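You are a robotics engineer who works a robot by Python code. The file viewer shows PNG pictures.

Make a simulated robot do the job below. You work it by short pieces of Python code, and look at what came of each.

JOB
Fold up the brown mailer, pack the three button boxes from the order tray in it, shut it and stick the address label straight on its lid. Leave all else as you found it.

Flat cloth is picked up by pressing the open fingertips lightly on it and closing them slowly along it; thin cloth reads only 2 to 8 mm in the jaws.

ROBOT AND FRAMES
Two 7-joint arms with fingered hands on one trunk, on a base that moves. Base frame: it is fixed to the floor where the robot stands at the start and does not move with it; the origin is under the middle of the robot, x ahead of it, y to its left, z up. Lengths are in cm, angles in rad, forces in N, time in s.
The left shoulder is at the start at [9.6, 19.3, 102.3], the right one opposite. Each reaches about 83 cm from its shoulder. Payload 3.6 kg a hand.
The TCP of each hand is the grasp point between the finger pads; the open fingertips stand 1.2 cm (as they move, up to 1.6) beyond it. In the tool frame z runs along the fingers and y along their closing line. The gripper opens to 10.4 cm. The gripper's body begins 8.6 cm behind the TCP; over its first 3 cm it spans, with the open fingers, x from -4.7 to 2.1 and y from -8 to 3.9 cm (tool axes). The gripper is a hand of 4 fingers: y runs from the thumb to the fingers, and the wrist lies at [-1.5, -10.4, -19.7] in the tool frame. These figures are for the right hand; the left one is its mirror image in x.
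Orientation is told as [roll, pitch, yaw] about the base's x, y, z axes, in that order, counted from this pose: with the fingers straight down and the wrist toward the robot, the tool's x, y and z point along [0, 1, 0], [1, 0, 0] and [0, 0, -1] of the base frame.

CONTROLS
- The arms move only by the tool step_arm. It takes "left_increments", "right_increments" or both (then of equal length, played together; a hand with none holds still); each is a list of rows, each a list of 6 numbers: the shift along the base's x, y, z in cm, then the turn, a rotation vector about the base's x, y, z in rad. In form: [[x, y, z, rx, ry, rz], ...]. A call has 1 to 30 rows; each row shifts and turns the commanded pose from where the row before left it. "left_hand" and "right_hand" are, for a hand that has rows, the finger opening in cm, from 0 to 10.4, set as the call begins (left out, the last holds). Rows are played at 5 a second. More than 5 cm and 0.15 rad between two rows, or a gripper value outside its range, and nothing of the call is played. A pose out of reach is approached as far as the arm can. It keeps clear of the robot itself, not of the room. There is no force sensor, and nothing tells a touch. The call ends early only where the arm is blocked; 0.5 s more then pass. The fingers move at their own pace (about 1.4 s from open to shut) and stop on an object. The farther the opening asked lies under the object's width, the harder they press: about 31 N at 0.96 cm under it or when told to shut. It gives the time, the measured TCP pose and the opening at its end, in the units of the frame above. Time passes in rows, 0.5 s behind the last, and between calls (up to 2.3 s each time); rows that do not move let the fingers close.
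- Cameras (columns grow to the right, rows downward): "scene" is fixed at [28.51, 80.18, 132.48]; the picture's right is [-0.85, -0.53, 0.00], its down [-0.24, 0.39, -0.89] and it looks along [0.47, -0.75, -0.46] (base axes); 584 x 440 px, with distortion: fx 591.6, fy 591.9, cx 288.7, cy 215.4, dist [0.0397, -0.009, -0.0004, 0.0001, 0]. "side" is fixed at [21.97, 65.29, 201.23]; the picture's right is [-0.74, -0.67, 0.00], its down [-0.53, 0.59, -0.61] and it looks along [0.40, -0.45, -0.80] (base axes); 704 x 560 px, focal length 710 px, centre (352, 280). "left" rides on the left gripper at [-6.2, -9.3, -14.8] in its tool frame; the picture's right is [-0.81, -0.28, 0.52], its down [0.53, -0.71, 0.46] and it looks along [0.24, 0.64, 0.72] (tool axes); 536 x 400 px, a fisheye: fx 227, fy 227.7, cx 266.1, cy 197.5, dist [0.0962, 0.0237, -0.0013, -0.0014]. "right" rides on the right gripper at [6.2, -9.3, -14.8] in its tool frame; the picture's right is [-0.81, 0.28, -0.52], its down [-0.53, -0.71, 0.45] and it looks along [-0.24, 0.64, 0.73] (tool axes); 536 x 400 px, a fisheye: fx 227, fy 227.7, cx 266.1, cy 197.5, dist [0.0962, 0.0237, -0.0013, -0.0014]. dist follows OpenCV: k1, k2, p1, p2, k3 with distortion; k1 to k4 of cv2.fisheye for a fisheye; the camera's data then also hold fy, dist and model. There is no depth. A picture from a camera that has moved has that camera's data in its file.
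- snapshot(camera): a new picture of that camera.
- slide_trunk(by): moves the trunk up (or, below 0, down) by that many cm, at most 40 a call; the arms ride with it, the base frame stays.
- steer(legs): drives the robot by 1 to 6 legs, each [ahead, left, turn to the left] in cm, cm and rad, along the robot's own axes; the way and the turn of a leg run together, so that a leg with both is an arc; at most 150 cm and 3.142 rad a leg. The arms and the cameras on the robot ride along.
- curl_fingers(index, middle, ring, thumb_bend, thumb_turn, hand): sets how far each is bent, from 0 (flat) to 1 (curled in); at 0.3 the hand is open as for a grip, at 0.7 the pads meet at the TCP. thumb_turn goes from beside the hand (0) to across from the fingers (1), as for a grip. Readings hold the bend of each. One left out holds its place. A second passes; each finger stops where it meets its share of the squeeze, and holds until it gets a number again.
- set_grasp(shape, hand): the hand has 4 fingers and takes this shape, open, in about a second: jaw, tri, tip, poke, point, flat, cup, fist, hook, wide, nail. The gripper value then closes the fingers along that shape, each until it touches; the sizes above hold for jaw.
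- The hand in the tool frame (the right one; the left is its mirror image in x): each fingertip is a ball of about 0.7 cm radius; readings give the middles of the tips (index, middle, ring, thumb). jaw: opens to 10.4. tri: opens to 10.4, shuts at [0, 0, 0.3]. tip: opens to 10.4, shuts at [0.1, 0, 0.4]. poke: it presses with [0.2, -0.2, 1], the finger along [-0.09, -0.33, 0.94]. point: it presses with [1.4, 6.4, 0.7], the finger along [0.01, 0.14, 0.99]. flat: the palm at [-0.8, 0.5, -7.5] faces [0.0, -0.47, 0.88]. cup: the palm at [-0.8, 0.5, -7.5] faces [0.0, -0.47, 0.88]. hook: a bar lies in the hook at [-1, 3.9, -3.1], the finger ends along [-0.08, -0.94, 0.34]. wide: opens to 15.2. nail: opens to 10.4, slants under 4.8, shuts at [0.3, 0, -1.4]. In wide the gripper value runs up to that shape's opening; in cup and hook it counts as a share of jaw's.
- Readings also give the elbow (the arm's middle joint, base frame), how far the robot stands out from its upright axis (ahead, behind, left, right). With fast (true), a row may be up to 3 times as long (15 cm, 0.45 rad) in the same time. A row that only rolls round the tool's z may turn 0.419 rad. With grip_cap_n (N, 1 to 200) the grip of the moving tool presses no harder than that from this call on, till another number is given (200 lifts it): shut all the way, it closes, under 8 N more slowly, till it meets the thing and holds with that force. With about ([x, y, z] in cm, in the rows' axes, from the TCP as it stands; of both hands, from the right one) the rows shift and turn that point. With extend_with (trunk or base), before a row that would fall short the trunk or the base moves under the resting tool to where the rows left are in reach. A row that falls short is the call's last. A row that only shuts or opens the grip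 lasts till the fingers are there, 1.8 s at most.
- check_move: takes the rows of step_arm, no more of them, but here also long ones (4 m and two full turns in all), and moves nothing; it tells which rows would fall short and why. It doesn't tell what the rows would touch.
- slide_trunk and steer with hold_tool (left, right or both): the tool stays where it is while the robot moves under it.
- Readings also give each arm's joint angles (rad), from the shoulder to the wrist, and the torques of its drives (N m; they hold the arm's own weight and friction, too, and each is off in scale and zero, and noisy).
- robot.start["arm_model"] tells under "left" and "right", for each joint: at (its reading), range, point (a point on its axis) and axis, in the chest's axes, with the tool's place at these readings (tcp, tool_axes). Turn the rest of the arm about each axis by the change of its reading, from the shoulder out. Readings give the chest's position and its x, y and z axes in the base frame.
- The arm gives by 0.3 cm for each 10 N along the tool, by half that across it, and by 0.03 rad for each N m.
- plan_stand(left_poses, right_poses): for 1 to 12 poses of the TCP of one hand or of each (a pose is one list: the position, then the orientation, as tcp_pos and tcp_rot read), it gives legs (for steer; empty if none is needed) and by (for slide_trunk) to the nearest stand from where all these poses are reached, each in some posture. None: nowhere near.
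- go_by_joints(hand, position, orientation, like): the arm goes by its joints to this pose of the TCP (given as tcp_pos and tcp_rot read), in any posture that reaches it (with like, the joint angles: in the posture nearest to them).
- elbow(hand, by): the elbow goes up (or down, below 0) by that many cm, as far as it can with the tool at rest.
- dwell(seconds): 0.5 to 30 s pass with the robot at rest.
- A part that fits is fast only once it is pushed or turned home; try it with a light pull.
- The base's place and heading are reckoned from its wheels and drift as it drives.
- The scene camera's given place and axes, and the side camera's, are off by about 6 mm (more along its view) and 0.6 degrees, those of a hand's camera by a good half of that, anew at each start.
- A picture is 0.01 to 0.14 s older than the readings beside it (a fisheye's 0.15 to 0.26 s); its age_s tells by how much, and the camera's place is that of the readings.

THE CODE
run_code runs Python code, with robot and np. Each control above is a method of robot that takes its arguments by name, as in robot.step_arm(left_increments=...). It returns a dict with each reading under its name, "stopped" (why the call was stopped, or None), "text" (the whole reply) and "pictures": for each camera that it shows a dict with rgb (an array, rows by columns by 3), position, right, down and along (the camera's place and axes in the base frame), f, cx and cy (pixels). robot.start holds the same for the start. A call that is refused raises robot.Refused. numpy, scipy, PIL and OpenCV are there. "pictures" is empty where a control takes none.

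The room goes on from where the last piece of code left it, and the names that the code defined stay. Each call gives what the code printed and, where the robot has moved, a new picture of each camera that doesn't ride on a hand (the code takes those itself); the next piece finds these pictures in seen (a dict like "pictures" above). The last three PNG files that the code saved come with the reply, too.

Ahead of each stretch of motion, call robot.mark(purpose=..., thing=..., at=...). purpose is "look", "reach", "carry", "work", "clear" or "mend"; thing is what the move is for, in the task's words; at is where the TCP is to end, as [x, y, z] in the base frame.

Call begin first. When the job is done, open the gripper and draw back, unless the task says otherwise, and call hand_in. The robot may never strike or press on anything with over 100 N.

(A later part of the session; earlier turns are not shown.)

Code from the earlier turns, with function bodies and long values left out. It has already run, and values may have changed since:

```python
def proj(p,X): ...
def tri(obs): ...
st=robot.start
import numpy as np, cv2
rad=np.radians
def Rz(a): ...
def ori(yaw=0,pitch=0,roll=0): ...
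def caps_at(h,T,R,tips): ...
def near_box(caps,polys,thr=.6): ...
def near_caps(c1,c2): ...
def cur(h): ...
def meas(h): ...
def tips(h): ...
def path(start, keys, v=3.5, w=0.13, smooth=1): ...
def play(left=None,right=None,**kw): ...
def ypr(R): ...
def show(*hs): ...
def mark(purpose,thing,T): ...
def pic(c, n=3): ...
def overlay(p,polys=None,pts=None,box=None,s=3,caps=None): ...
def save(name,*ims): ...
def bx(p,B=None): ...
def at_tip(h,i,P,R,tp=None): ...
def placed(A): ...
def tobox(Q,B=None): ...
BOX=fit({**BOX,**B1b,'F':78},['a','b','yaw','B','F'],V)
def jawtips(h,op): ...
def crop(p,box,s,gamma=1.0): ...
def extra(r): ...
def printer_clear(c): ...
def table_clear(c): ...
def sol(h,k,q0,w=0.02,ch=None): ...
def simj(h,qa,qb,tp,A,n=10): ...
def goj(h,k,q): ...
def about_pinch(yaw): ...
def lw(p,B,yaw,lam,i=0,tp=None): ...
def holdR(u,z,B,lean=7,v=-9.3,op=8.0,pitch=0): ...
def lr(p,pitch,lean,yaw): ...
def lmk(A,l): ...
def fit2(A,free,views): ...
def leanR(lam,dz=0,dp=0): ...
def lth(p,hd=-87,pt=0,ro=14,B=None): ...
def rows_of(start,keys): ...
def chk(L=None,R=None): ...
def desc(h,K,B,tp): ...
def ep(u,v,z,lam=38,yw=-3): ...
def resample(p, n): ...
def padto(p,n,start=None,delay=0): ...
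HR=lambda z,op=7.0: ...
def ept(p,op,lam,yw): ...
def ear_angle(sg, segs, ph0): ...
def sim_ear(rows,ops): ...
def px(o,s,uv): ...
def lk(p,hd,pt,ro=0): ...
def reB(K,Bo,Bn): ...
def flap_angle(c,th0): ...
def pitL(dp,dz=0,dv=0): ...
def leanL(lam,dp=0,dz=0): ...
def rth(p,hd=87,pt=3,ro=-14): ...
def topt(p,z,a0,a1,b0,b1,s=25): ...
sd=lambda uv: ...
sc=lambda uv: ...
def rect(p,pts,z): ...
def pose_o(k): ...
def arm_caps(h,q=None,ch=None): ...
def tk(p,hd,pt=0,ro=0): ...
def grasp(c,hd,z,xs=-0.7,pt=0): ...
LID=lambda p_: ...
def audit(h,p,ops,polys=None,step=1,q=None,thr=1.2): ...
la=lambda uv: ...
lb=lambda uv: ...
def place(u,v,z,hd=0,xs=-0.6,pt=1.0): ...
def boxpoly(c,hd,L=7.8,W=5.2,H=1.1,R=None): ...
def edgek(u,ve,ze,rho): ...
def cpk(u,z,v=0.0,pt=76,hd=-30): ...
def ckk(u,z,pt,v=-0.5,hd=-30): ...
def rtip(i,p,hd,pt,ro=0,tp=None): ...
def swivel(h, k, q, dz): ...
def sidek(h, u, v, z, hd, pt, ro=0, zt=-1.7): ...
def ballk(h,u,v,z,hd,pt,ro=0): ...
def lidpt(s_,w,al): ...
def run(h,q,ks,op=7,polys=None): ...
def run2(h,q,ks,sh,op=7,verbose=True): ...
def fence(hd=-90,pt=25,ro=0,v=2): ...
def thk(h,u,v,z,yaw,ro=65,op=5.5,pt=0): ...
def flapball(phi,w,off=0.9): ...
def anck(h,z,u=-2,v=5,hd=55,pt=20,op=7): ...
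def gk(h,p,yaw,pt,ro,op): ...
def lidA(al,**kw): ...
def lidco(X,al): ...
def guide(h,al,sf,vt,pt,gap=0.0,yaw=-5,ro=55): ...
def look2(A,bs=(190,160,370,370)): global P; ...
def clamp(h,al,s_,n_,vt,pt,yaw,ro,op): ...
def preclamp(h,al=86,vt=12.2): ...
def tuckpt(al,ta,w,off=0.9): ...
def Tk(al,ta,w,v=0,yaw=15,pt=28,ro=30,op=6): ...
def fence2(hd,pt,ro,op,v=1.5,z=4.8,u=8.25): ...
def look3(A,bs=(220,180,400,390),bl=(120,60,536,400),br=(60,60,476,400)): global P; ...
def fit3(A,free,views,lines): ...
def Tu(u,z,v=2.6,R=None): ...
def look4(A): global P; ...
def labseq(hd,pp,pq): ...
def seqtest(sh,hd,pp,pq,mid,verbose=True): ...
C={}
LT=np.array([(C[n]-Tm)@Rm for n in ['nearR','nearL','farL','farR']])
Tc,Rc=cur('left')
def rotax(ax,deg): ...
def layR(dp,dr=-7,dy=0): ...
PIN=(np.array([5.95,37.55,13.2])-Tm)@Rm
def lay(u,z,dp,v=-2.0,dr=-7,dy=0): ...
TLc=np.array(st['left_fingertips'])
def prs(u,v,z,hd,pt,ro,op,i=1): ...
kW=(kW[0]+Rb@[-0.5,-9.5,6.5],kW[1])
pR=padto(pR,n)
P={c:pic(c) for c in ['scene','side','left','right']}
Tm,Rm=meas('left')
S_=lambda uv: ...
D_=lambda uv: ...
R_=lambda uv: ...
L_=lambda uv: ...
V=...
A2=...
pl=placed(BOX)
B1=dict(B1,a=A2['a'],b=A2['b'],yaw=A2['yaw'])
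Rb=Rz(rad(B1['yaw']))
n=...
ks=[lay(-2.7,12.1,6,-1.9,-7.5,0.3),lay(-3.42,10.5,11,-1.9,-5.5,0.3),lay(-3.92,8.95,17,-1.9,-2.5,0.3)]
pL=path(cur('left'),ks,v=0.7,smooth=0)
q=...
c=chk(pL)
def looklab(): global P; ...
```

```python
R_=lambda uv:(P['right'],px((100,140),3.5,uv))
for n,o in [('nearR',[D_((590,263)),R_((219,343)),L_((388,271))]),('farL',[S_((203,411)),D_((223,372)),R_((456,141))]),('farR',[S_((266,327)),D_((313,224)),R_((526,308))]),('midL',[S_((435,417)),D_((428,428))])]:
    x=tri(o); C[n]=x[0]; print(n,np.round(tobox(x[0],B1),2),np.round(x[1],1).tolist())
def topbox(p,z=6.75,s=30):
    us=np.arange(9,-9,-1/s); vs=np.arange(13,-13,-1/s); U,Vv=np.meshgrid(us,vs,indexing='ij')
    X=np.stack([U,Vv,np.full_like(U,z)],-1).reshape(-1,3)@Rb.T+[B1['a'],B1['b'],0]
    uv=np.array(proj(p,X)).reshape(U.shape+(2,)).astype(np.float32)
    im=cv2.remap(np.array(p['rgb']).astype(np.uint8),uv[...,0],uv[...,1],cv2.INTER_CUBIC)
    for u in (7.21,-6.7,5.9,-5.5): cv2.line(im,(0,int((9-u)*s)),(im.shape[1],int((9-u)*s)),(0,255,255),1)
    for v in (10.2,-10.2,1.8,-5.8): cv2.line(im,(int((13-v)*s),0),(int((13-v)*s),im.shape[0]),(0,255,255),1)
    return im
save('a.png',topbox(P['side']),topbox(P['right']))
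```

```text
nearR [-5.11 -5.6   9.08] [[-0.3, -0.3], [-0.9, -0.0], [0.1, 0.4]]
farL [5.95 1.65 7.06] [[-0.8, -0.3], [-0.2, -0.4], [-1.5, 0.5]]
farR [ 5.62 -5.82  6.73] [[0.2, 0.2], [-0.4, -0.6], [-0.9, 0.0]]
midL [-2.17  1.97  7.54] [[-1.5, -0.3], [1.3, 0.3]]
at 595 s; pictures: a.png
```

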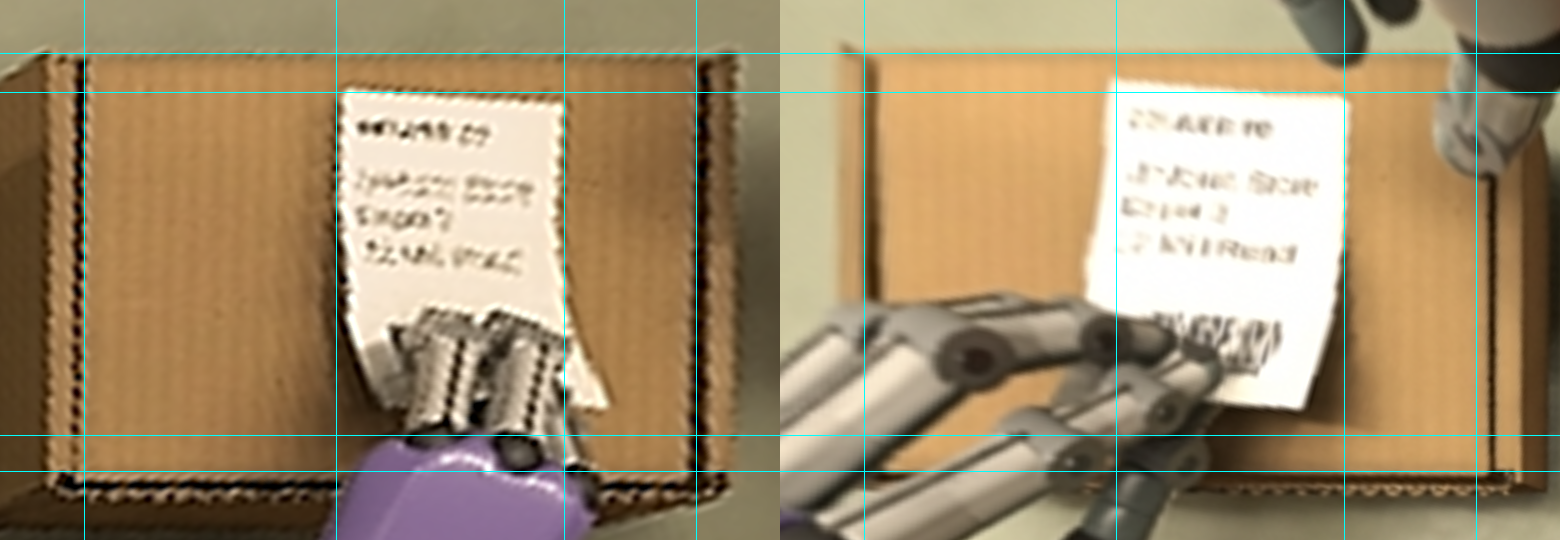

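```python
T,R=cur('left'); c0=bx([5.8,-2.05,6.8],B1); Rr=Rz(rad(2.0)); kfix=(c0+Rr@(T-c0),Rr@R)
qL=sol('left',kfix,np.array(st['left_joint angles']))[0]; cL=caps_at('left',*kfix,TLc)+arm_caps('left',qL)
TR2=np.array(st['right_fingertips']); print(TR2)
def prs(u,v,z,hd,pt,ro,i=1): return at_tip('right',i,bx([u,v,z],B1),ori(hd+B1['yaw'],pt,ro),TR2)
for hd,pt,ro in [(30,-4,7),(38,-3,7),(45,0,7),(30,2,7)]:
    k=prs(5.0,-0.3,7.0,hd,pt,ro); print(hd,pt,ro,np.round([tobox(t,B1) for t in TR2@k[1].T+k[0]],2).tolist())
    q=run2('right',np.array(st['right_joint angles']),[cur('right'),(k[0]+[0,-1,3],k[1]),k],[0,0,0],2)
    print('     ',near_caps(caps_at('right',*k,TR2)+arm_caps('right',q),cL))
```

```text
[[ 0.62  1.71  0.43]
 [-1.1   1.7   0.45]
 [-2.78  1.69  0.07]
 [ 0.07 -1.75  0.25]]
30 -4 7 [[4.17, 1.19, 7.23], [5.0, -0.3, 7.0], [5.86, -1.78, 7.17], [1.47, -1.02, 7.58]]
   [27.2 -8.5 14.4] elb [ -5. -19.  27.] [ 1.9   0.37 -0.6   0.59  1.38 -1.48 -0.85] m0.52/6 err 0.0 14.7 thumb2
   [26.7  1.1 10.7] elb [ -4. -16.  23.] [ 1.79  0.29 -0.75  0.94  1.12 -1.37 -0.25] m0.64/6 err 0.0 17.3 elbow
   [26.7  2.1  7.7] elb [ -5. -15.  22.] [ 1.74  0.27 -0.77  0.93  1.1  -1.31 -0.25] m0.67/2 err 0.0 16.5 elbow
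      (2.9, 'thumb2', 'ring2')
38 -3 7 [[3.97, 1.06, 7.23], [5.0, -0.3, 7.0], [6.05, -1.65, 7.17], [1.6, -1.51, 7.52]]
   [27.2 -8.5 14.4] elb [ -5. -19.  27.] [ 1.9   0.37 -0.6   0.59  1.38 -1.48 -0.85] m0.52/6 err 0.0 14.7 thumb2
   [26.8  0.8 10.7] elb [ -4. -15.  24.] [ 1.82  0.27 -0.74  0.84  1.2  -1.39 -0.45] m0.62/6 err 0.0 18.0 elbow
   [26.8  1.8  7.7] elb [ -4. -15.  23.] [ 1.77  0.25 -0.75  0.82  1.18 -1.33 -0.46] m0.65/2 err 0.0 17.2 elbow
      (3.1, 'thumb2', 'middle2')
45 0 7 [[3.8, 0.91, 7.23], [5.0, -0.3, 7.0], [6.2, -1.52, 7.17], [1.76, -1.94, 7.34]]
   [27.2 -8.5 14.4] elb [ -5. -19.  27.] [ 1.9   0.37 -0.6   0.59  1.38 -1.48 -0.85] m0.52/6 err 0.0 14.7 thumb2
   [26.8  0.6 10.6] elb [ -4. -15.  25.] [ 1.82  0.26 -0.7   0.76  1.27 -1.39 -0.64] m0.61/6 err 0.0 18.2 elbow
   [26.8  1.6  7.6] elb [ -4. -15.  23.] [ 1.78  0.24 -0.71  0.74  1.25 -1.34 -0.66] m0.64/2 err 0.0 17.4 elbow
      (3.3, 'thumb2', 'middle2')
30 2 7 [[4.15, 1.18, 7.23], [5.0, -0.3, 7.0], [5.84, -1.79, 7.17], [1.44, -1.05, 7.22]]
   [27.2 -8.5 14.4] elb [ -5. -19.  27.] [ 1.9   0.37 -0.6   0.59  1.38 -1.48 -0.85] m0.52/6 err 0.0 14.7 thumb2
   [26.7  1.  10.5] elb [ -6. -18.  21.] [ 1.7   0.35 -0.71  1.07  1.13 -1.3  -0.23] m0.71/6 err 0.0 15.9 elbow
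   [26.7  2.   7.5] elb [ -6. -17.  20.] [ 1.66  0.33 -0.72  1.06  1.11 -1.24 -0.25] m0.73/2 err 0.0 15.2 elbow
      (2.7, 'thumb2', 'middle2')
at 595 s; pictures: none, as the robot has not moved
```

```python
HD,PT,RO=35,-2,12
kA=prs(4.55,0.5,6.95,HD,PT,RO); print(np.round([tobox(t,B1) for t in TR2@kA[1].T+kA[0]],2).tolist())
pR=path(cur('right'),[(kA[0]+Rb@[0,-2.5,4.2],kA[1]),(kA[0]+[0,0,1.2],kA[1],1.3),(*kA,0.4)],v=2.2)
pL=padto(path(cur('left'),[kfix],v=0.13,smooth=0),len(pR))
q=np.array(st['right_joint angles'])
for k in pR:
    q=sol('right',k,q)[0]; print(np.round(tobox(k[0]+k[1]@TR2[1],B1),2),near_caps(caps_at('right',*k,TR2)+arm_caps('right',q),cL))
c=chk(pL,pR); print(c)
if c==['every row is in reach']:
    mark('work','address label',pR[-1][0])
    r=play(left=pL,right=pR); show('left','right'); looklab()
    print(np.round([tobox(t,B1) for t in tips('right')],2).tolist())
    save('c.png',topbox(P['side']),topbox(P['right']))
```

```text
[[3.61, 1.89, 7.33], [4.55, 0.5, 6.95], [5.53, -0.92, 6.97], [1.11, -0.57, 7.51]]
[ 3.77 -9.83 13.83] (8.2, 'index2', 'index2')
[ 3.9 -8.6 13.4] (7.4, 'index2', 'index2')
[ 4.07 -6.95 12.84] (6.2, 'thumb2', 'index2')
[ 4.23 -5.3  12.28] (5.0, 'thumb2', 'index2')
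[ 4.39 -3.65 11.71] (4.2, 'thumb2', 'index2')
[ 4.51 -2.26 11.1 ] (3.5, 'thumb2', 'middle2')
[ 4.55 -1.37 10.4 ] (3.0, 'thumb2', 'middle2')
[ 4.55 -0.75  9.65] (2.7, 'thumb2', 'middle2')
[ 4.55 -0.13  8.9 ] (2.6, 'thumb2', 'ring2')
[4.55 0.34 8.24] (2.4, 'thumb2', 'ring2')
[4.55 0.5  7.75] (2.4, 'thumb2', 'ring2')
[4.55 0.5  7.35] (2.5, 'thumb2', 'ring2')
[4.55 0.5  7.05] (2.5, 'thumb2', 'ring2')
[4.55 0.5  6.95] (2.5, 'thumb2', 'ring2')
['every row is in reach']
left tcp [20.18 -1.17  9.3 ] ypr [  4.7  61.1 -21.1] err [-0.06  0.01 -0.03] [-0.1  0.2 -0. ] open 0.01 wide [0.7, 0.71, 0.72, 0.69, 1.0]
   tips [[20.41, -2.03, 9.56], [20.9, -0.33, 9.28], [20.9, 1.42, 8.97], [20.02, -1.4, 8.64]] tool [[-0.81, 0.3, 0.33], [0.98, 0.36, 0.37], [2.71, 0.16, 0.0], [-0.14, -0.67, 0.23]]
   q [1.634, 0.204, -1.716, 1.581, 2.409, 1.309, -1.115] tq [12.72, -1.24, 6.08, 2.49, -0.87, 0.44, 0.04] elbow [-7. 33. 17.]
right tcp [26.1   2.53  8.06] ypr [44.8 -1.6 11.9] err [-0.1  -0.05  0.38] [ 0.2 -0.3  0.1] open 2.04 jaw [0.63, 0.63, 0.64, 0.62, 1.0]
   tips [[26.81, 4.22, 7.72], [27.93, 2.92, 7.46], [29.13, 1.73, 7.45], [24.76, 1.38, 7.88]] tool [[0.62, 1.71, 0.43], [-1.11, 1.59, 0.34], [-2.76, 1.61, 0.0], [0.07, -1.75, 0.25]]
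   q [1.742, 0.251, -0.698, 0.845, 1.197, -1.339, -0.396] tq [14.65, -0.74, 0.53, 3.49, -0.17, 0.27, -0.03] elbow [ -4. -15.  22.]
[[3.49, 1.86, 7.72], [4.37, 0.39, 7.46], [5.36, -0.98, 7.45], [1.0, -0.6, 7.88]]
at 599 s; pictures: scene, side, a.png, b.png, c.png
```

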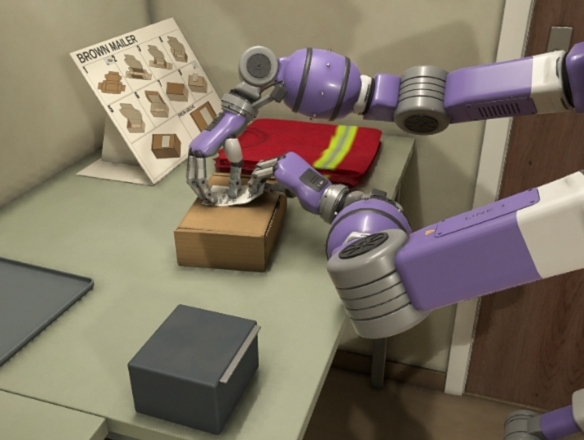

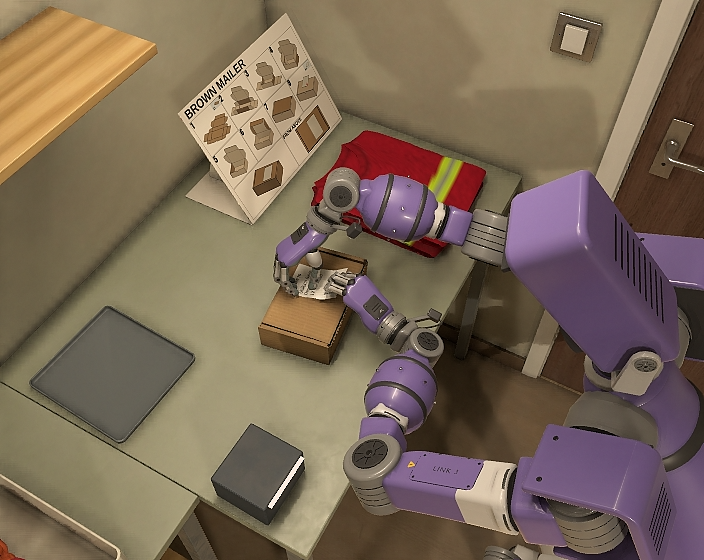

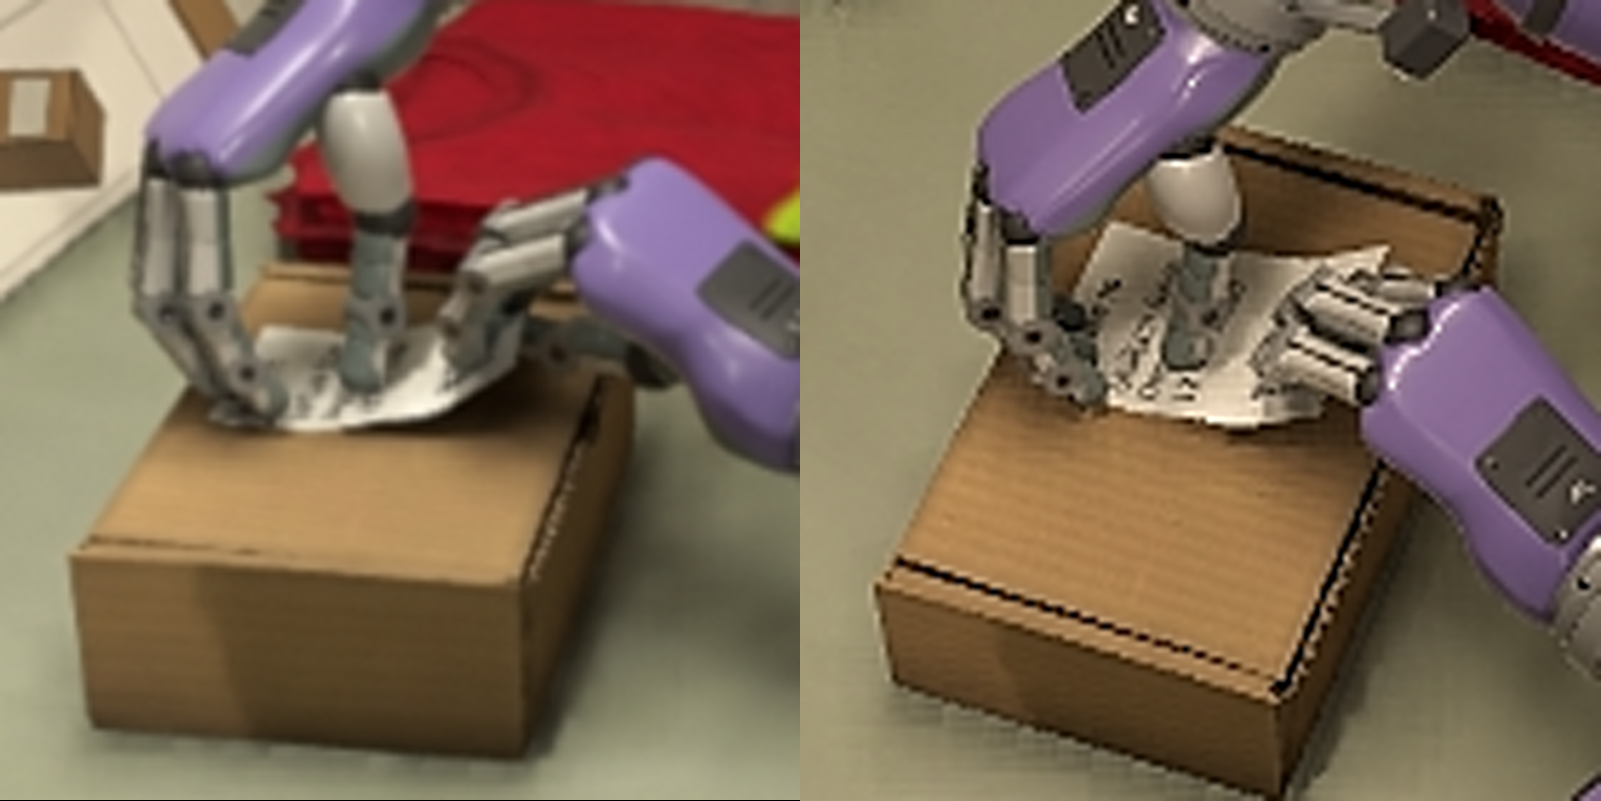

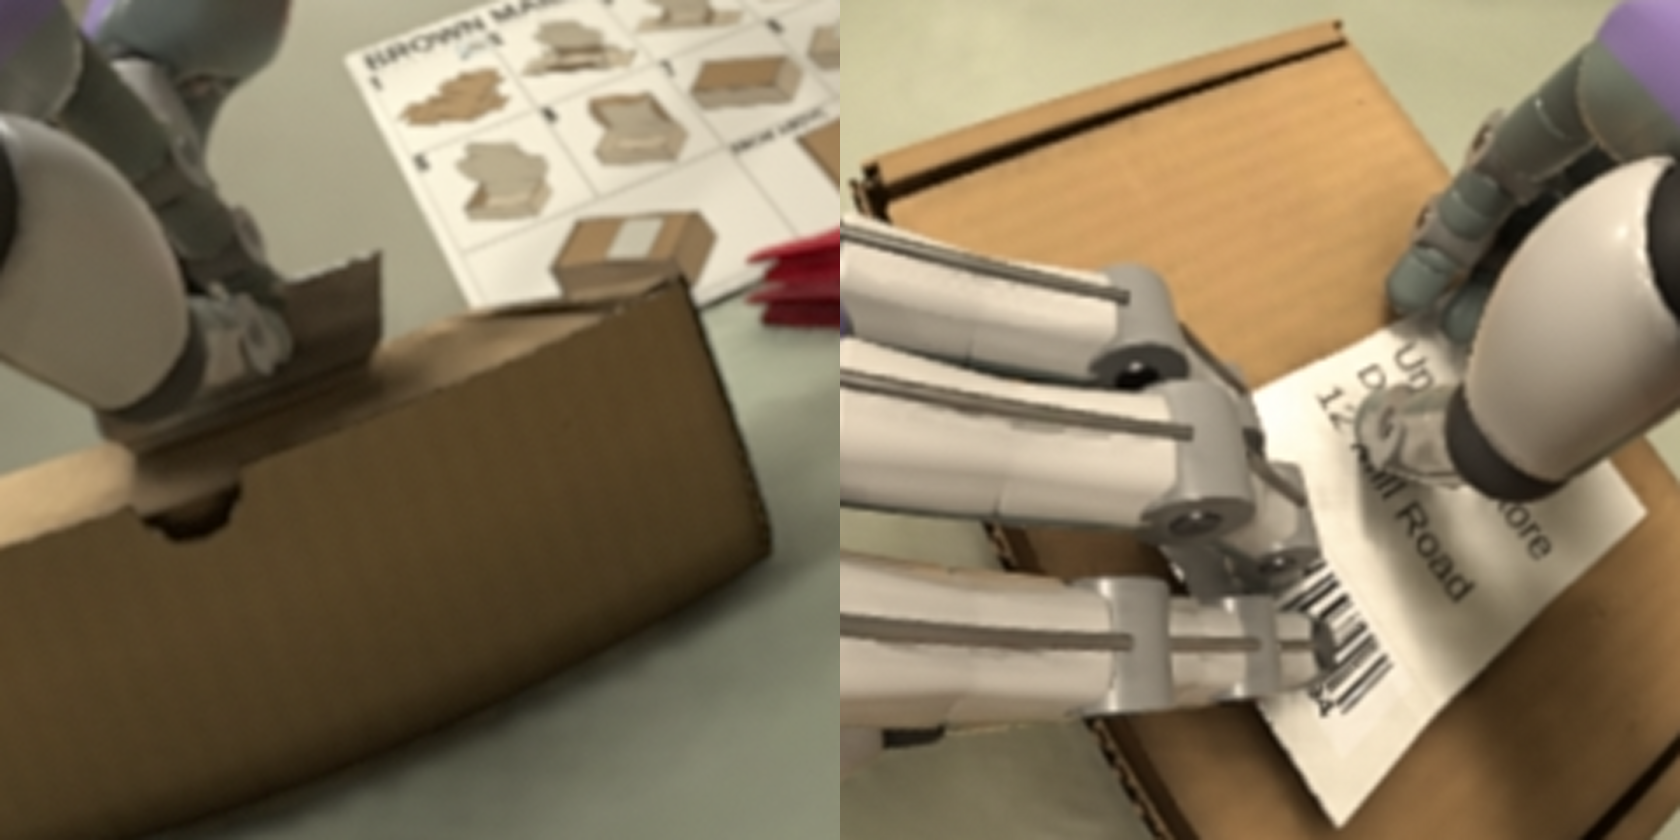

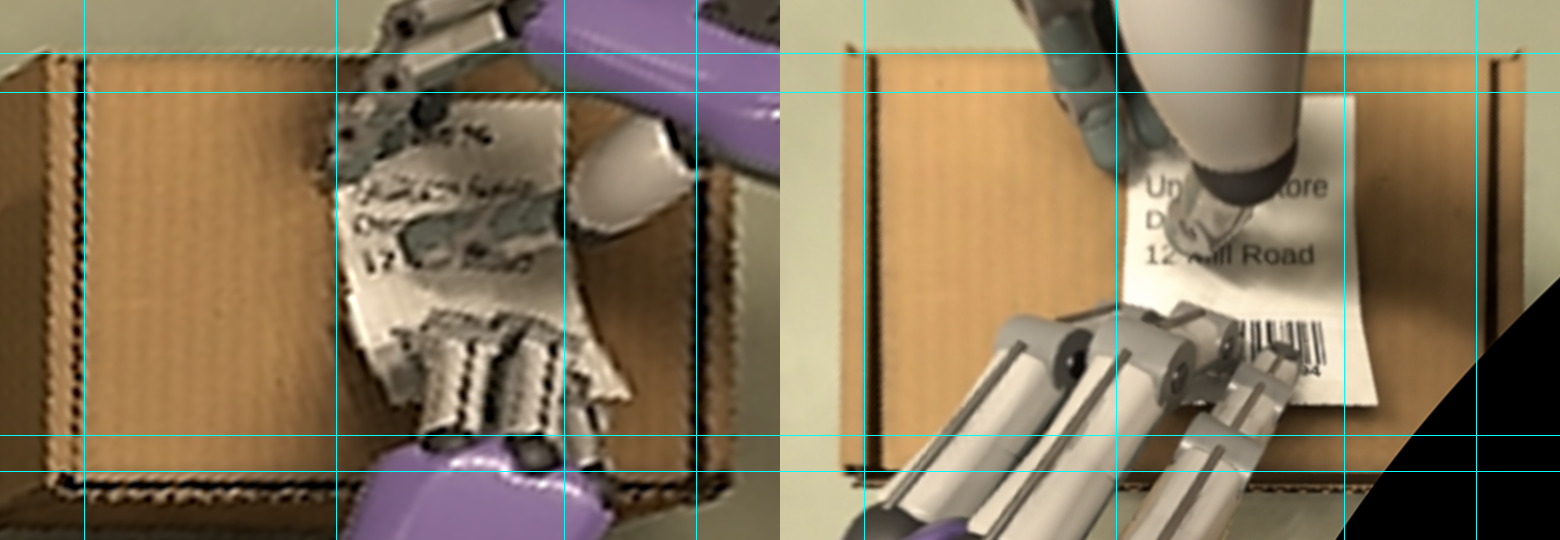

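```python
T,R=cur('left')
pL=[cur('left')]*2+path(cur('left'),[(T+Rb@[-2.6,0.2,0.1],R,0.8),(T+Rb@[-5,1.8,1.0],R,1.3)],v=1.2)
q=np.array(st['left_joint angles'])
for k in pL:
    q=sol('left',k,q)[0]; c=caps_at('left',*k,jawtips('left',1.2))+arm_caps('left',q); print(np.round(tobox(k[0],B1),2),table_clear(c),near_box(c,pl,1.5))
c=chk(pL); print(c)
if c==['every row is in reach']:
    mark('clear','address label',pL[-1][0])
    r=play(left=pL,left_hand=1.2); show('left','right'); looklab()
    save('c.png',topbox(P['side']),topbox(P['right']))
```

```text
[-3.89 -2.37  9.33] 3.5 {('thumb2', 'F'): 1.4, ('thumb2', 'lid'): 0.8}
[-3.89 -2.37  9.33] 3.5 {('thumb2', 'F'): 1.4, ('thumb2', 'lid'): 0.8}
[-4.54 -2.32  9.35] 3.6 {('thumb2', 'F'): 1.3, ('thumb2', 'lid'): 0.8, ('thumb2', 'tuck'): 1.4}
[-5.19 -2.27  9.38] 3.7 {('thumb2', 'F'): 1.0, ('thumb2', 'lid'): 0.9, ('thumb2', 'tuck'): 1.1}
[-5.84 -2.22  9.4 ] 3.9 {('thumb2', 'F'): 0.9, ('thumb2', 'lid'): 0.9, ('thumb2', 'tuck'): 1.0}
[-6.53 -2.05  9.5 ] 4.2 {('thumb2', 'F'): 0.7, ('thumb2', 'lid'): 1.0, ('thumb2', 'tuck'): 1.0}
[-7.29 -1.64  9.73] 4.8 {('thumb2', 'F'): 0.9}
[-8.09 -1.1  10.03] 5.4 {}
[-8.69 -0.7  10.25] 6.0 {}
[-8.89 -0.57 10.33] 6.2 {}
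['every row is in reach']
left tcp [14.82 -0.32 10.4 ] ypr [  4.5  61.1 -21. ] err [-0.19 -0.07  0.07] [-0.   0.2 -0.2] open 1.18 wide [0.65, 0.65, 0.66, 0.65, 1.0]
   tips [[15.6, -0.9, 11.46], [16.08, 0.73, 11.17], [16.12, 2.37, 11.03], [14.42, -0.51, 9.14]] tool [[-0.55, 1.28, 0.36], [1.17, 1.32, 0.41], [2.77, 1.28, 0.03], [-0.06, -1.3, 0.29]]
   q [1.618, 0.262, -1.754, 1.805, 2.396, 1.461, -1.204] tq [12.31, -0.63, 6.3, 2.59, -0.72, 0.31, 0.01] elbow [-7. 35. 16.]
right tcp [26.2   2.66  8.07] ypr [44.9 -1.3 11.9] err [-0.    0.08  0.39] [ 0.4 -0.5  0.3] open 2.09 jaw [0.63, 0.62, 0.62, 0.62, 1.0]
   tips [[26.91, 4.35, 7.74], [28.2, 3.27, 7.51], [29.42, 2.05, 7.5], [24.87, 1.51, 7.88]] tool [[0.62, 1.71, 0.43], [-1.07, 1.86, 0.3], [-2.76, 1.87, -0.04], [0.07, -1.75, 0.25]]
   q [1.74, 0.253, -0.696, 0.845, 1.197, -1.335, -0.398] tq [14.02, -0.71, 0.32, 3.54, -0.24, -0.02, 0.01] elbow [ -5. -15.  22.]
at 602 s; pictures: scene, side, a.png, b.png, c.png
```

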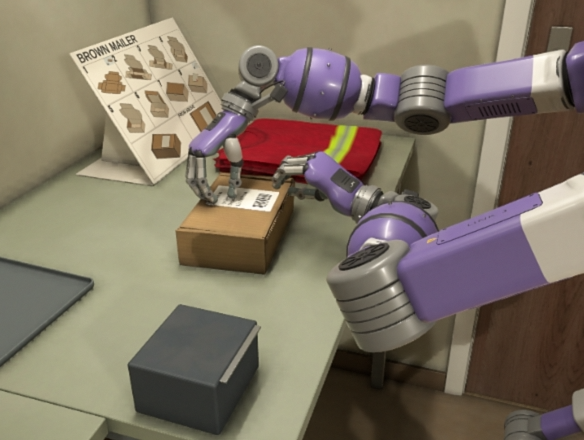

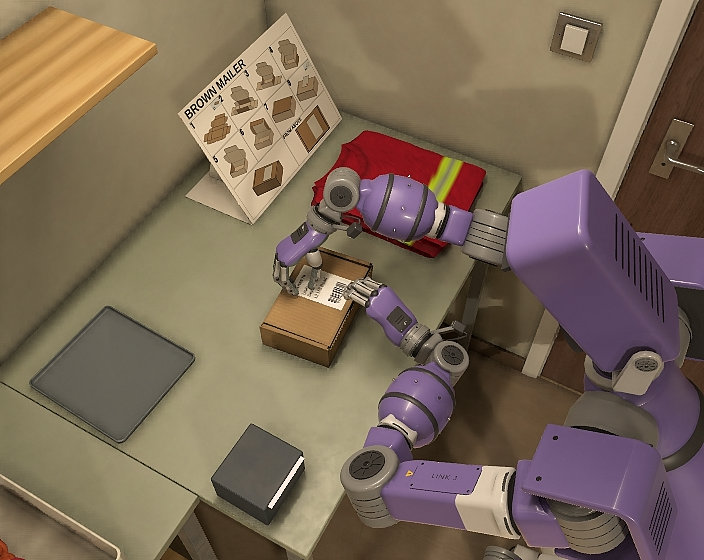

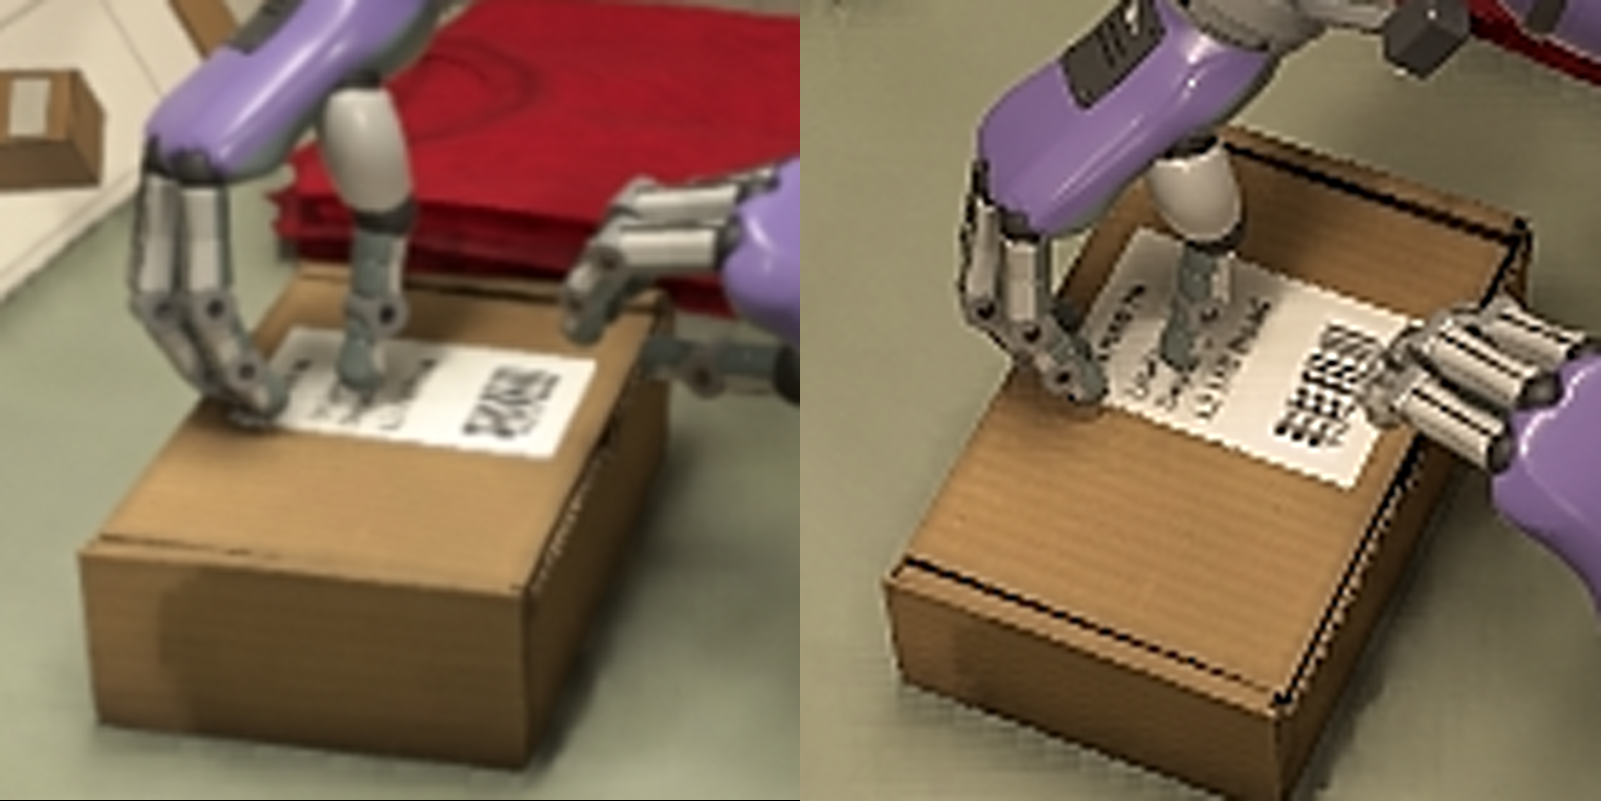

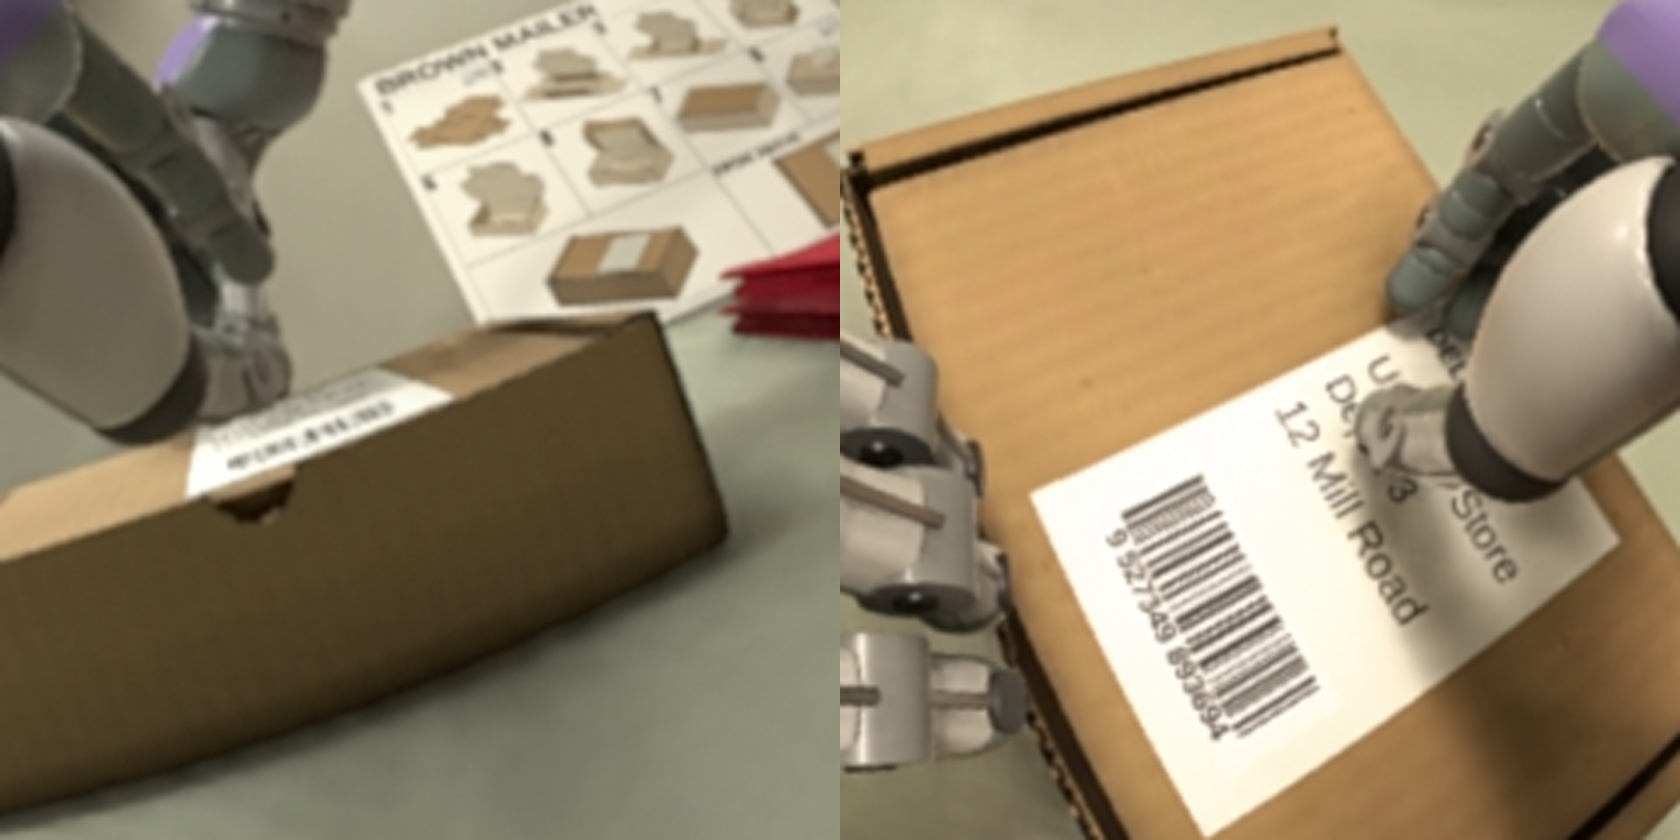

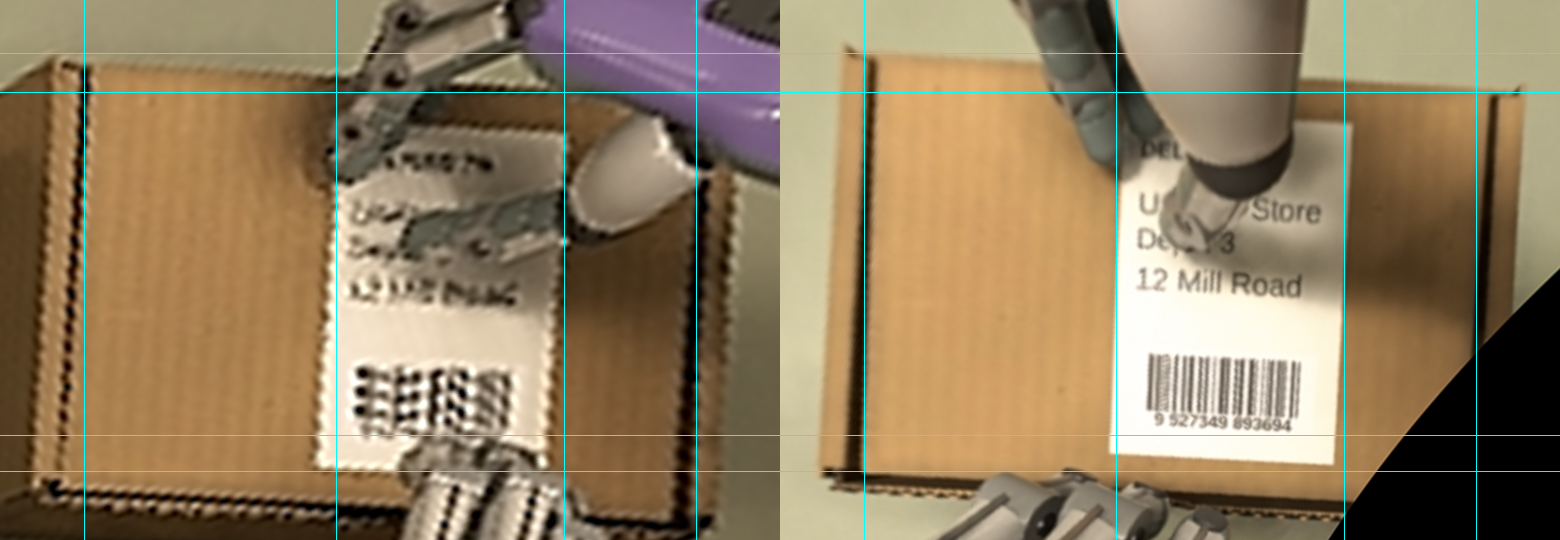

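```python
V=[(P['side'],(245,225),5.72,[(('oL',1),(482,716)),(('oL',2),(86,584)),(('oR',1),(726,222))]),
   (P['scene'],(160,120),5,[(('oL',1),(523,598)),(('oL',2),(82,554)),(('oR',1),(668,294))]),
   (P['right'],(100,140),3.5,[(('oL',1),(10,155)),(('oL',2),(495,28))])]
A2=fit3(BOX,['a','b','yaw'],V,[(P['left'],(200,150),3.5,('F',1,2),[(30,552),(150,510),(400,425),(600,340)])])
BOX.update({k:A2[k] for k in ['a','b','yaw']}); pl=placed(BOX); B1=dict(B1,a=A2['a'],b=A2['b'],yaw=A2['yaw']); Rb=Rz(rad(B1['yaw']))
R_=lambda uv:(P['right'],px((100,140),3.5,uv))
for n,o in [('nearR',[S_((598,360)),R_((367,836)),L_((455,399))]),('nearL',[S_((553,455)),D_((552,487)),R_((189,493))]),('farR',[S_((292,328)),D_((342,229)),R_((780,542))])]:
    x=tri(o); C[n]=x[0]; print(n,np.round(tobox(x[0],B1),2),np.round(x[1],1).tolist())
print(np.round([tobox(t,B1) for t in tips('right')],2).tolist())
save('c.png',topbox(P['side'],6.6),topbox(P['right'],6.6))
def hold(du=0,dz=0,op=3.9): return at_tip('left',1,bx([-3.7+du,7.0,7.15+dz],B1),ori(-14+B1['yaw'],30,-4),jawtips('left',op))
k=hold(); print(np.round([tobox(t,B1) for t in jawtips('left',3.9)@k[1].T+k[0]],2).tolist(),near_box(caps_at('left',*k,jawtips('left',3.9)),pl,0.8))
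q=run2('left',np.array(st['left_joint angles']),[cur('left'),hold(-1.5,3),k],[0,0,0],3.9)
```

```text
{'a': 22.89, 'b': 1.85, 'yaw': 6.25} res [0.31 0.3  0.1  0.26 0.25 0.06 0.39 0.45 0.02 0.07 0.06 0.05]
nearR [-5.46 -6.03  6.37] [[-0.8, -0.1], [-1.6, 1.7], [-0.0, 0.2]]
nearL [-5.68  1.59  6.37] [[-0.7, 0.2], [-0.6, -0.3], [-3.0, 2.0]]
farR [ 5.78 -5.84  6.72] [[0.3, -0.1], [-0.8, -0.8], [-2.4, 0.6]]
[[4.27, 2.05, 7.74], [5.43, 0.83, 7.51], [6.52, -0.51, 7.5], [1.93, -0.56, 7.88]]
[[-4.19, 5.38, 7.29], [-3.7, 7.0, 7.15], [-3.37, 8.67, 7.45], [-8.62, 7.11, 4.66]] {('index2', 'lid'): 0.2, ('middle2', 'lid'): 0.0, ('ring2', 'lid'): 0.3, ('thumb2', 'F'): 0.5}
   [15.  -0.2 10.3] elb [-7. 35. 16.] [ 1.62  0.26 -1.76  1.8   2.39  1.46 -1.2 ] m0.47/5 err 0.0 8.2 elbow
   [14.3  7.5  9.3] elb [-24.  24.   3.] [ 0.8  -0.15 -0.48  2.07  2.83  1.22 -2.86] m0.03/5 err 0.0 18.5 bulge
   [15.8  7.7  6.3] elb [-26.  21.   3.] [ 0.73 -0.24 -0.38  1.98  2.83  1.07 -2.97] m0.03/7 err 0.0 18.0 bulge
at 602 s; pictures: c.png
```

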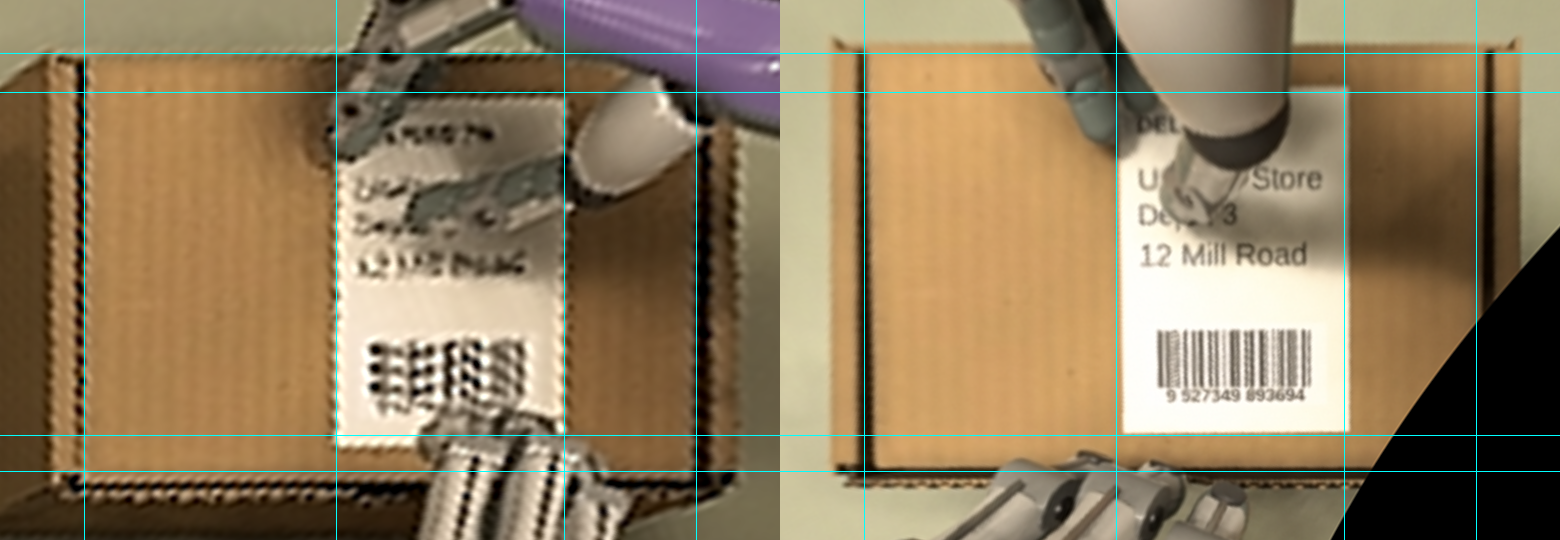

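```python
def hold(hd,pt,ro,op,du=0,dz=0,v=8.0):
    R=ori(hd+B1['yaw'],pt,ro); tp=jawtips('left',op); tb=(tp@R.T)@Rb
    z=7.15-tb[:3,2].min(); u=-8.35-tb[3,0]
    return bx([u+du,v-tb[3,1],z+dz],B1),R
for a_ in [(-18,50,-4,4.2),(-18,45,-4,4.2),(-28,45,-4,4.8),(-28,40,-4,4.5),(-35,38,-4,4.8),(-35,45,-4,5.2)]:
    k=hold(*a_); c=caps_at('left',*k,jawtips('left',a_[3])); print(a_,np.round([tobox(t,B1) for t in jawtips('left',a_[3])@k[1].T+k[0]],2).tolist(),near_box(c,pl,0.8),table_clear(c))
    q=run2('left',np.array(st['left_joint angles']),[cur('left'),hold(*a_,-1.5,3)],[0,0,0],a_[3],False); run2('left',q,[k],[0,0,0],a_[3])
```

```text
(-18, 50, -4, 4.2) [[-4.99, 6.27, 7.25], [-4.35, 7.84, 7.15], [-3.99, 9.52, 7.41], [-8.35, 8.0, 2.94]] {('index2', 'lid'): 0.2, ('middle2', 'lid'): 0.0, ('ring2', 'lid'): 0.3, ('ring2', 'dL'): 0.5, ('ring2', 'iL'): 0.5, ('thumb2', 'F'): 0.3} 2.1
   [15.4  8.6  5.3] elb [-8. 43. 19.] [ 1.68  0.55 -1.81  1.96  2.57  1.28 -1.27] m0.30/5 err 0.0 8.4 bulge
(-18, 45, -4, 4.2) [[-4.65, 6.16, 7.26], [-4.02, 7.73, 7.15], [-3.64, 9.4, 7.42], [-8.35, 8.0, 3.29]] {('index2', 'lid'): 0.2, ('middle2', 'lid'): 0.0, ('ring2', 'lid'): 0.3, ('ring2', 'dL'): 0.6, ('ring2', 'iL'): 0.7, ('thumb2', 'F'): 0.3} 2.5
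   [15.6  8.5  5.5] elb [-9. 44. 18.] [ 1.64  0.56 -1.7   1.99  2.69  1.23 -1.39] m0.17/5 err 0.0 8.7 bulge
(-28, 45, -4, 4.8) [[-4.65, 5.34, 7.26], [-3.75, 6.79, 7.15], [-3.09, 8.36, 7.42], [-8.35, 8.0, 2.87]] {('index2', 'lid'): 0.2, ('middle2', 'lid'): 0.0, ('ring2', 'lid'): 0.3, ('thumb2', 'F'): 0.3} 2.1
   [15.7  8.1  5.3] elb [-9. 45. 22.] [ 1.77  0.63 -1.83  1.97  2.65  1.01 -1.25] m0.21/5 err 0.0 7.7 bulge
(-28, 40, -4, 4.5) [[-4.53, 5.28, 7.27], [-3.64, 6.73, 7.15], [-2.96, 8.29, 7.43], [-8.35, 8.0, 3.48]] {('index2', 'lid'): 0.2, ('middle2', 'lid'): 0.0, ('ring2', 'lid'): 0.3, ('thumb2', 'F'): 0.3} 2.7
   [15.7  8.1  5.6] elb [-6. 44. 26.] [ 1.98  0.58 -2.01  1.99  2.82  1.03 -1.17] m0.04/5 err 0.0 9.3 bulge
(-35, 38, -4, 4.8) [[-4.59, 4.62, 7.27], [-3.54, 5.95, 7.15], [-2.66, 7.42, 7.44], [-8.35, 8.0, 3.47]] {('index2', 'lid'): 0.2, ('middle2', 'lid'): 0.0, ('ring2', 'lid'): 0.3, ('thumb2', 'F'): 0.3} 2.7
   [15.8  7.8  5.6] elb [-4. 40. 35.] [ 2.31  0.42 -2.41  1.96  2.76  0.96 -0.75] m0.10/5 err 0.0 10.5 bulge
(-35, 45, -4, 5.2) [[-4.77, 4.75, 7.26], [-3.7, 6.07, 7.15], [-2.85, 7.56, 7.42], [-8.35, 8.0, 2.59]] {('index2', 'lid'): 0.2, ('middle2', 'lid'): 0.0, ('ring2', 'lid'): 0.3, ('thumb2', 'F'): 0.3} 1.8
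   [15.7  7.8  5.2] elb [-9. 46. 23.] [ 1.8   0.66 -1.86  1.94  2.58  0.83 -1.18] m0.28/5 err 0.0 6.6 bulge
at 602 s; pictures: none, as the robot has not moved
```

```python
HA=(-18,52,-4,4.0)
kH=hold(*HA,0.15,-0.45)
pL=path(cur('left'),[hold(*HA,-1.3,3.2,6.5),(*hold(*HA,-0.2,0.9),1.2),(*kH,0.5)],v=2.2)
q=np.array(st['left_joint angles']); cr=caps_at('right',*cur('right'),TR2)+arm_caps('right')
for k in pL:
    q=sol('left',k,q)[0]; cL=caps_at('left',*k,jawtips('left',4))+arm_caps('left',q); print(np.round(tobox(k[0],B1),1),near_box(cL,pl,0.35),near_caps(cL,cr),printer_clear(cL),np.round(q[4],2))
def zl(u): return 7.45+(u-4.8)*0.035
def wp(u,v,dz,pt=-4): return prs(u,v,zl(u)+dz,35+3.4,pt,12)
print(np.round(tobox(cur('right')[0]+cur('right')[1]@TR2[1],B1),2),ypr(cur('right')[1]),ypr(wp(0,0,0)[1]))
pA=path(cur('right'),[wp(4.2,0.7,-0.4,-3),wp(-5.4,0.7,-0.4,-6)],v=1.0,smooth=0)
q=np.array(st['right_joint angles'])
for k in pA:
    q=sol('right',k,q)[0]; c=caps_at('right',*k,TR2)+arm_caps('right',q); print(np.round([tobox(t,B1) for t in TR2@k[1].T+k[0]],2).tolist(),near_caps(c,cL),np.round(q[3],2))
print(chk(pL),chk(None,pA))
```

```text
[-8.1 -0.8 10.2] {} (6.5, 'middle2', 'thumb1') (8.3, 'elbow') 2.4
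[-8.1  0.6  9.9] {} (6.9, 'middle2', 'thumb1') (8.7, 'elbow') 2.44
[-8.1  2.4  9.4] {} (7.6, 'index2', 'thumb1') (9.3, 'elbow') 2.49
[-8.2  4.2  9. ] {} (8.2, 'index2', 'thumb2') (10.1, 'elbow') 2.54
[-8.1  5.7  8.4] {} (8.7, 'index2', 'thumb2') (10.0, 'bulge') 2.57
[-7.8  6.5  7.8] {} (8.8, 'index2', 'thumb2') (9.6, 'bulge') 2.57
[-7.5  7.   7. ] {} (8.7, 'index2', 'thumb2') (9.1, 'bulge') 2.55
[-7.2  7.4  6.3] {} (8.6, 'index2', 'thumb2') (8.7, 'bulge') 2.53
[-7.   7.5  5.8] {} (8.6, 'index2', 'thumb2') (8.5, 'bulge') 2.52
[-6.9  7.5  5.3] {('index2', 'lid'): 0.2, ('middle2', 'lid'): 0.0, ('ring2', 'lid'): 0.3, ('thumb2', 'F'): 0.3} (8.5, 'index2', 'thumb2') (8.3, 'bulge') 2.51
[-6.8  7.5  5. ] {('index2', 'lid'): -0.2, ('middle2', 'lid'): -0.3, ('ring2', 'lid'): -0.1, ('ring2', 'dL'): 0.2, ('ring2', 'iL'): 0.3, ('thumb2', 'F'): 0.2} (8.4, 'index2', 'thumb2') (8.2, 'bulge') 2.5
[-6.7  7.5  4.9] {('index2', 'lid'): -0.3, ('middle2', 'lid'): -0.4, ('ring2', 'lid'): -0.2, ('ring2', 'dL'): 0.1, ('ring2', 'iL'): 0.3, ('thumb2', 'F'): 0.2} (8.4, 'index2', 'thumb2') (8.2, 'bulge') 2.5
[5.29 0.63 6.95] [44.6 -2.  12. ] [44.6 -4.  12. ]
[[3.72, 2.0, 7.37], [4.75, 0.67, 6.99], [5.81, -0.69, 7.01], [1.37, -0.6, 7.58]] (8.0, 'thumb2', 'index2') 0.88
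[[3.18, 2.03, 7.41], [4.2, 0.7, 7.03], [5.26, -0.66, 7.05], [0.83, -0.56, 7.65]] (7.6, 'thumb2', 'index2') 0.92
[[2.22, 2.04, 7.37], [3.24, 0.7, 7.0], [4.3, -0.66, 7.02], [-0.12, -0.56, 7.63]] (7.0, 'thumb2', 'index2') 1.0
[[1.26, 2.04, 7.34], [2.28, 0.7, 6.96], [3.34, -0.65, 6.98], [-1.08, -0.56, 7.62]] (6.3, 'index2', 'index2') 1.07
[[0.31, 2.04, 7.3], [1.32, 0.7, 6.93], [2.38, -0.65, 6.95], [-2.04, -0.55, 7.6]] (5.5, 'index2', 'index2') 1.13
[[-0.65, 2.04, 7.27], [0.36, 0.7, 6.89], [1.42, -0.65, 6.92], [-3.0, -0.55, 7.58]] (4.8, 'index2', 'index2') 1.2
[[-1.61, 2.04, 7.24], [-0.6, 0.7, 6.86], [0.46, -0.65, 6.88], [-3.95, -0.55, 7.57]] (4.1, 'index2', 'index2') 1.26
[[-2.57, 2.04, 7.2], [-1.56, 0.7, 6.83], [-0.5, -0.65, 6.85], [-4.91, -0.55, 7.55]] (3.6, 'index2', 'index2') 1.31
[[-3.53, 2.04, 7.17], [-2.52, 0.7, 6.79], [-1.46, -0.65, 6.82], [-5.87, -0.55, 7.54]] (3.2, 'index2', 'index2') 1.37
[[-4.49, 2.04, 7.13], [-3.48, 0.7, 6.76], [-2.42, -0.65, 6.78], [-6.82, -0.54, 7.52]] (2.9, 'index2', 'index2') 1.42
[[-5.45, 2.04, 7.1], [-4.44, 0.7, 6.73], [-3.38, -0.65, 6.75], [-7.78, -0.54, 7.51]] (2.8, 'index2', 'index2') 1.47
[[-6.4, 2.05, 7.07], [-5.4, 0.7, 6.69], [-4.34, -0.65, 6.72], [-8.74, -0.54, 7.49]] (2.9, 'index2', 'index2') 1.52
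['every row is in reach'] ['every row is in reach']
at 602 s; pictures: scene, side
```

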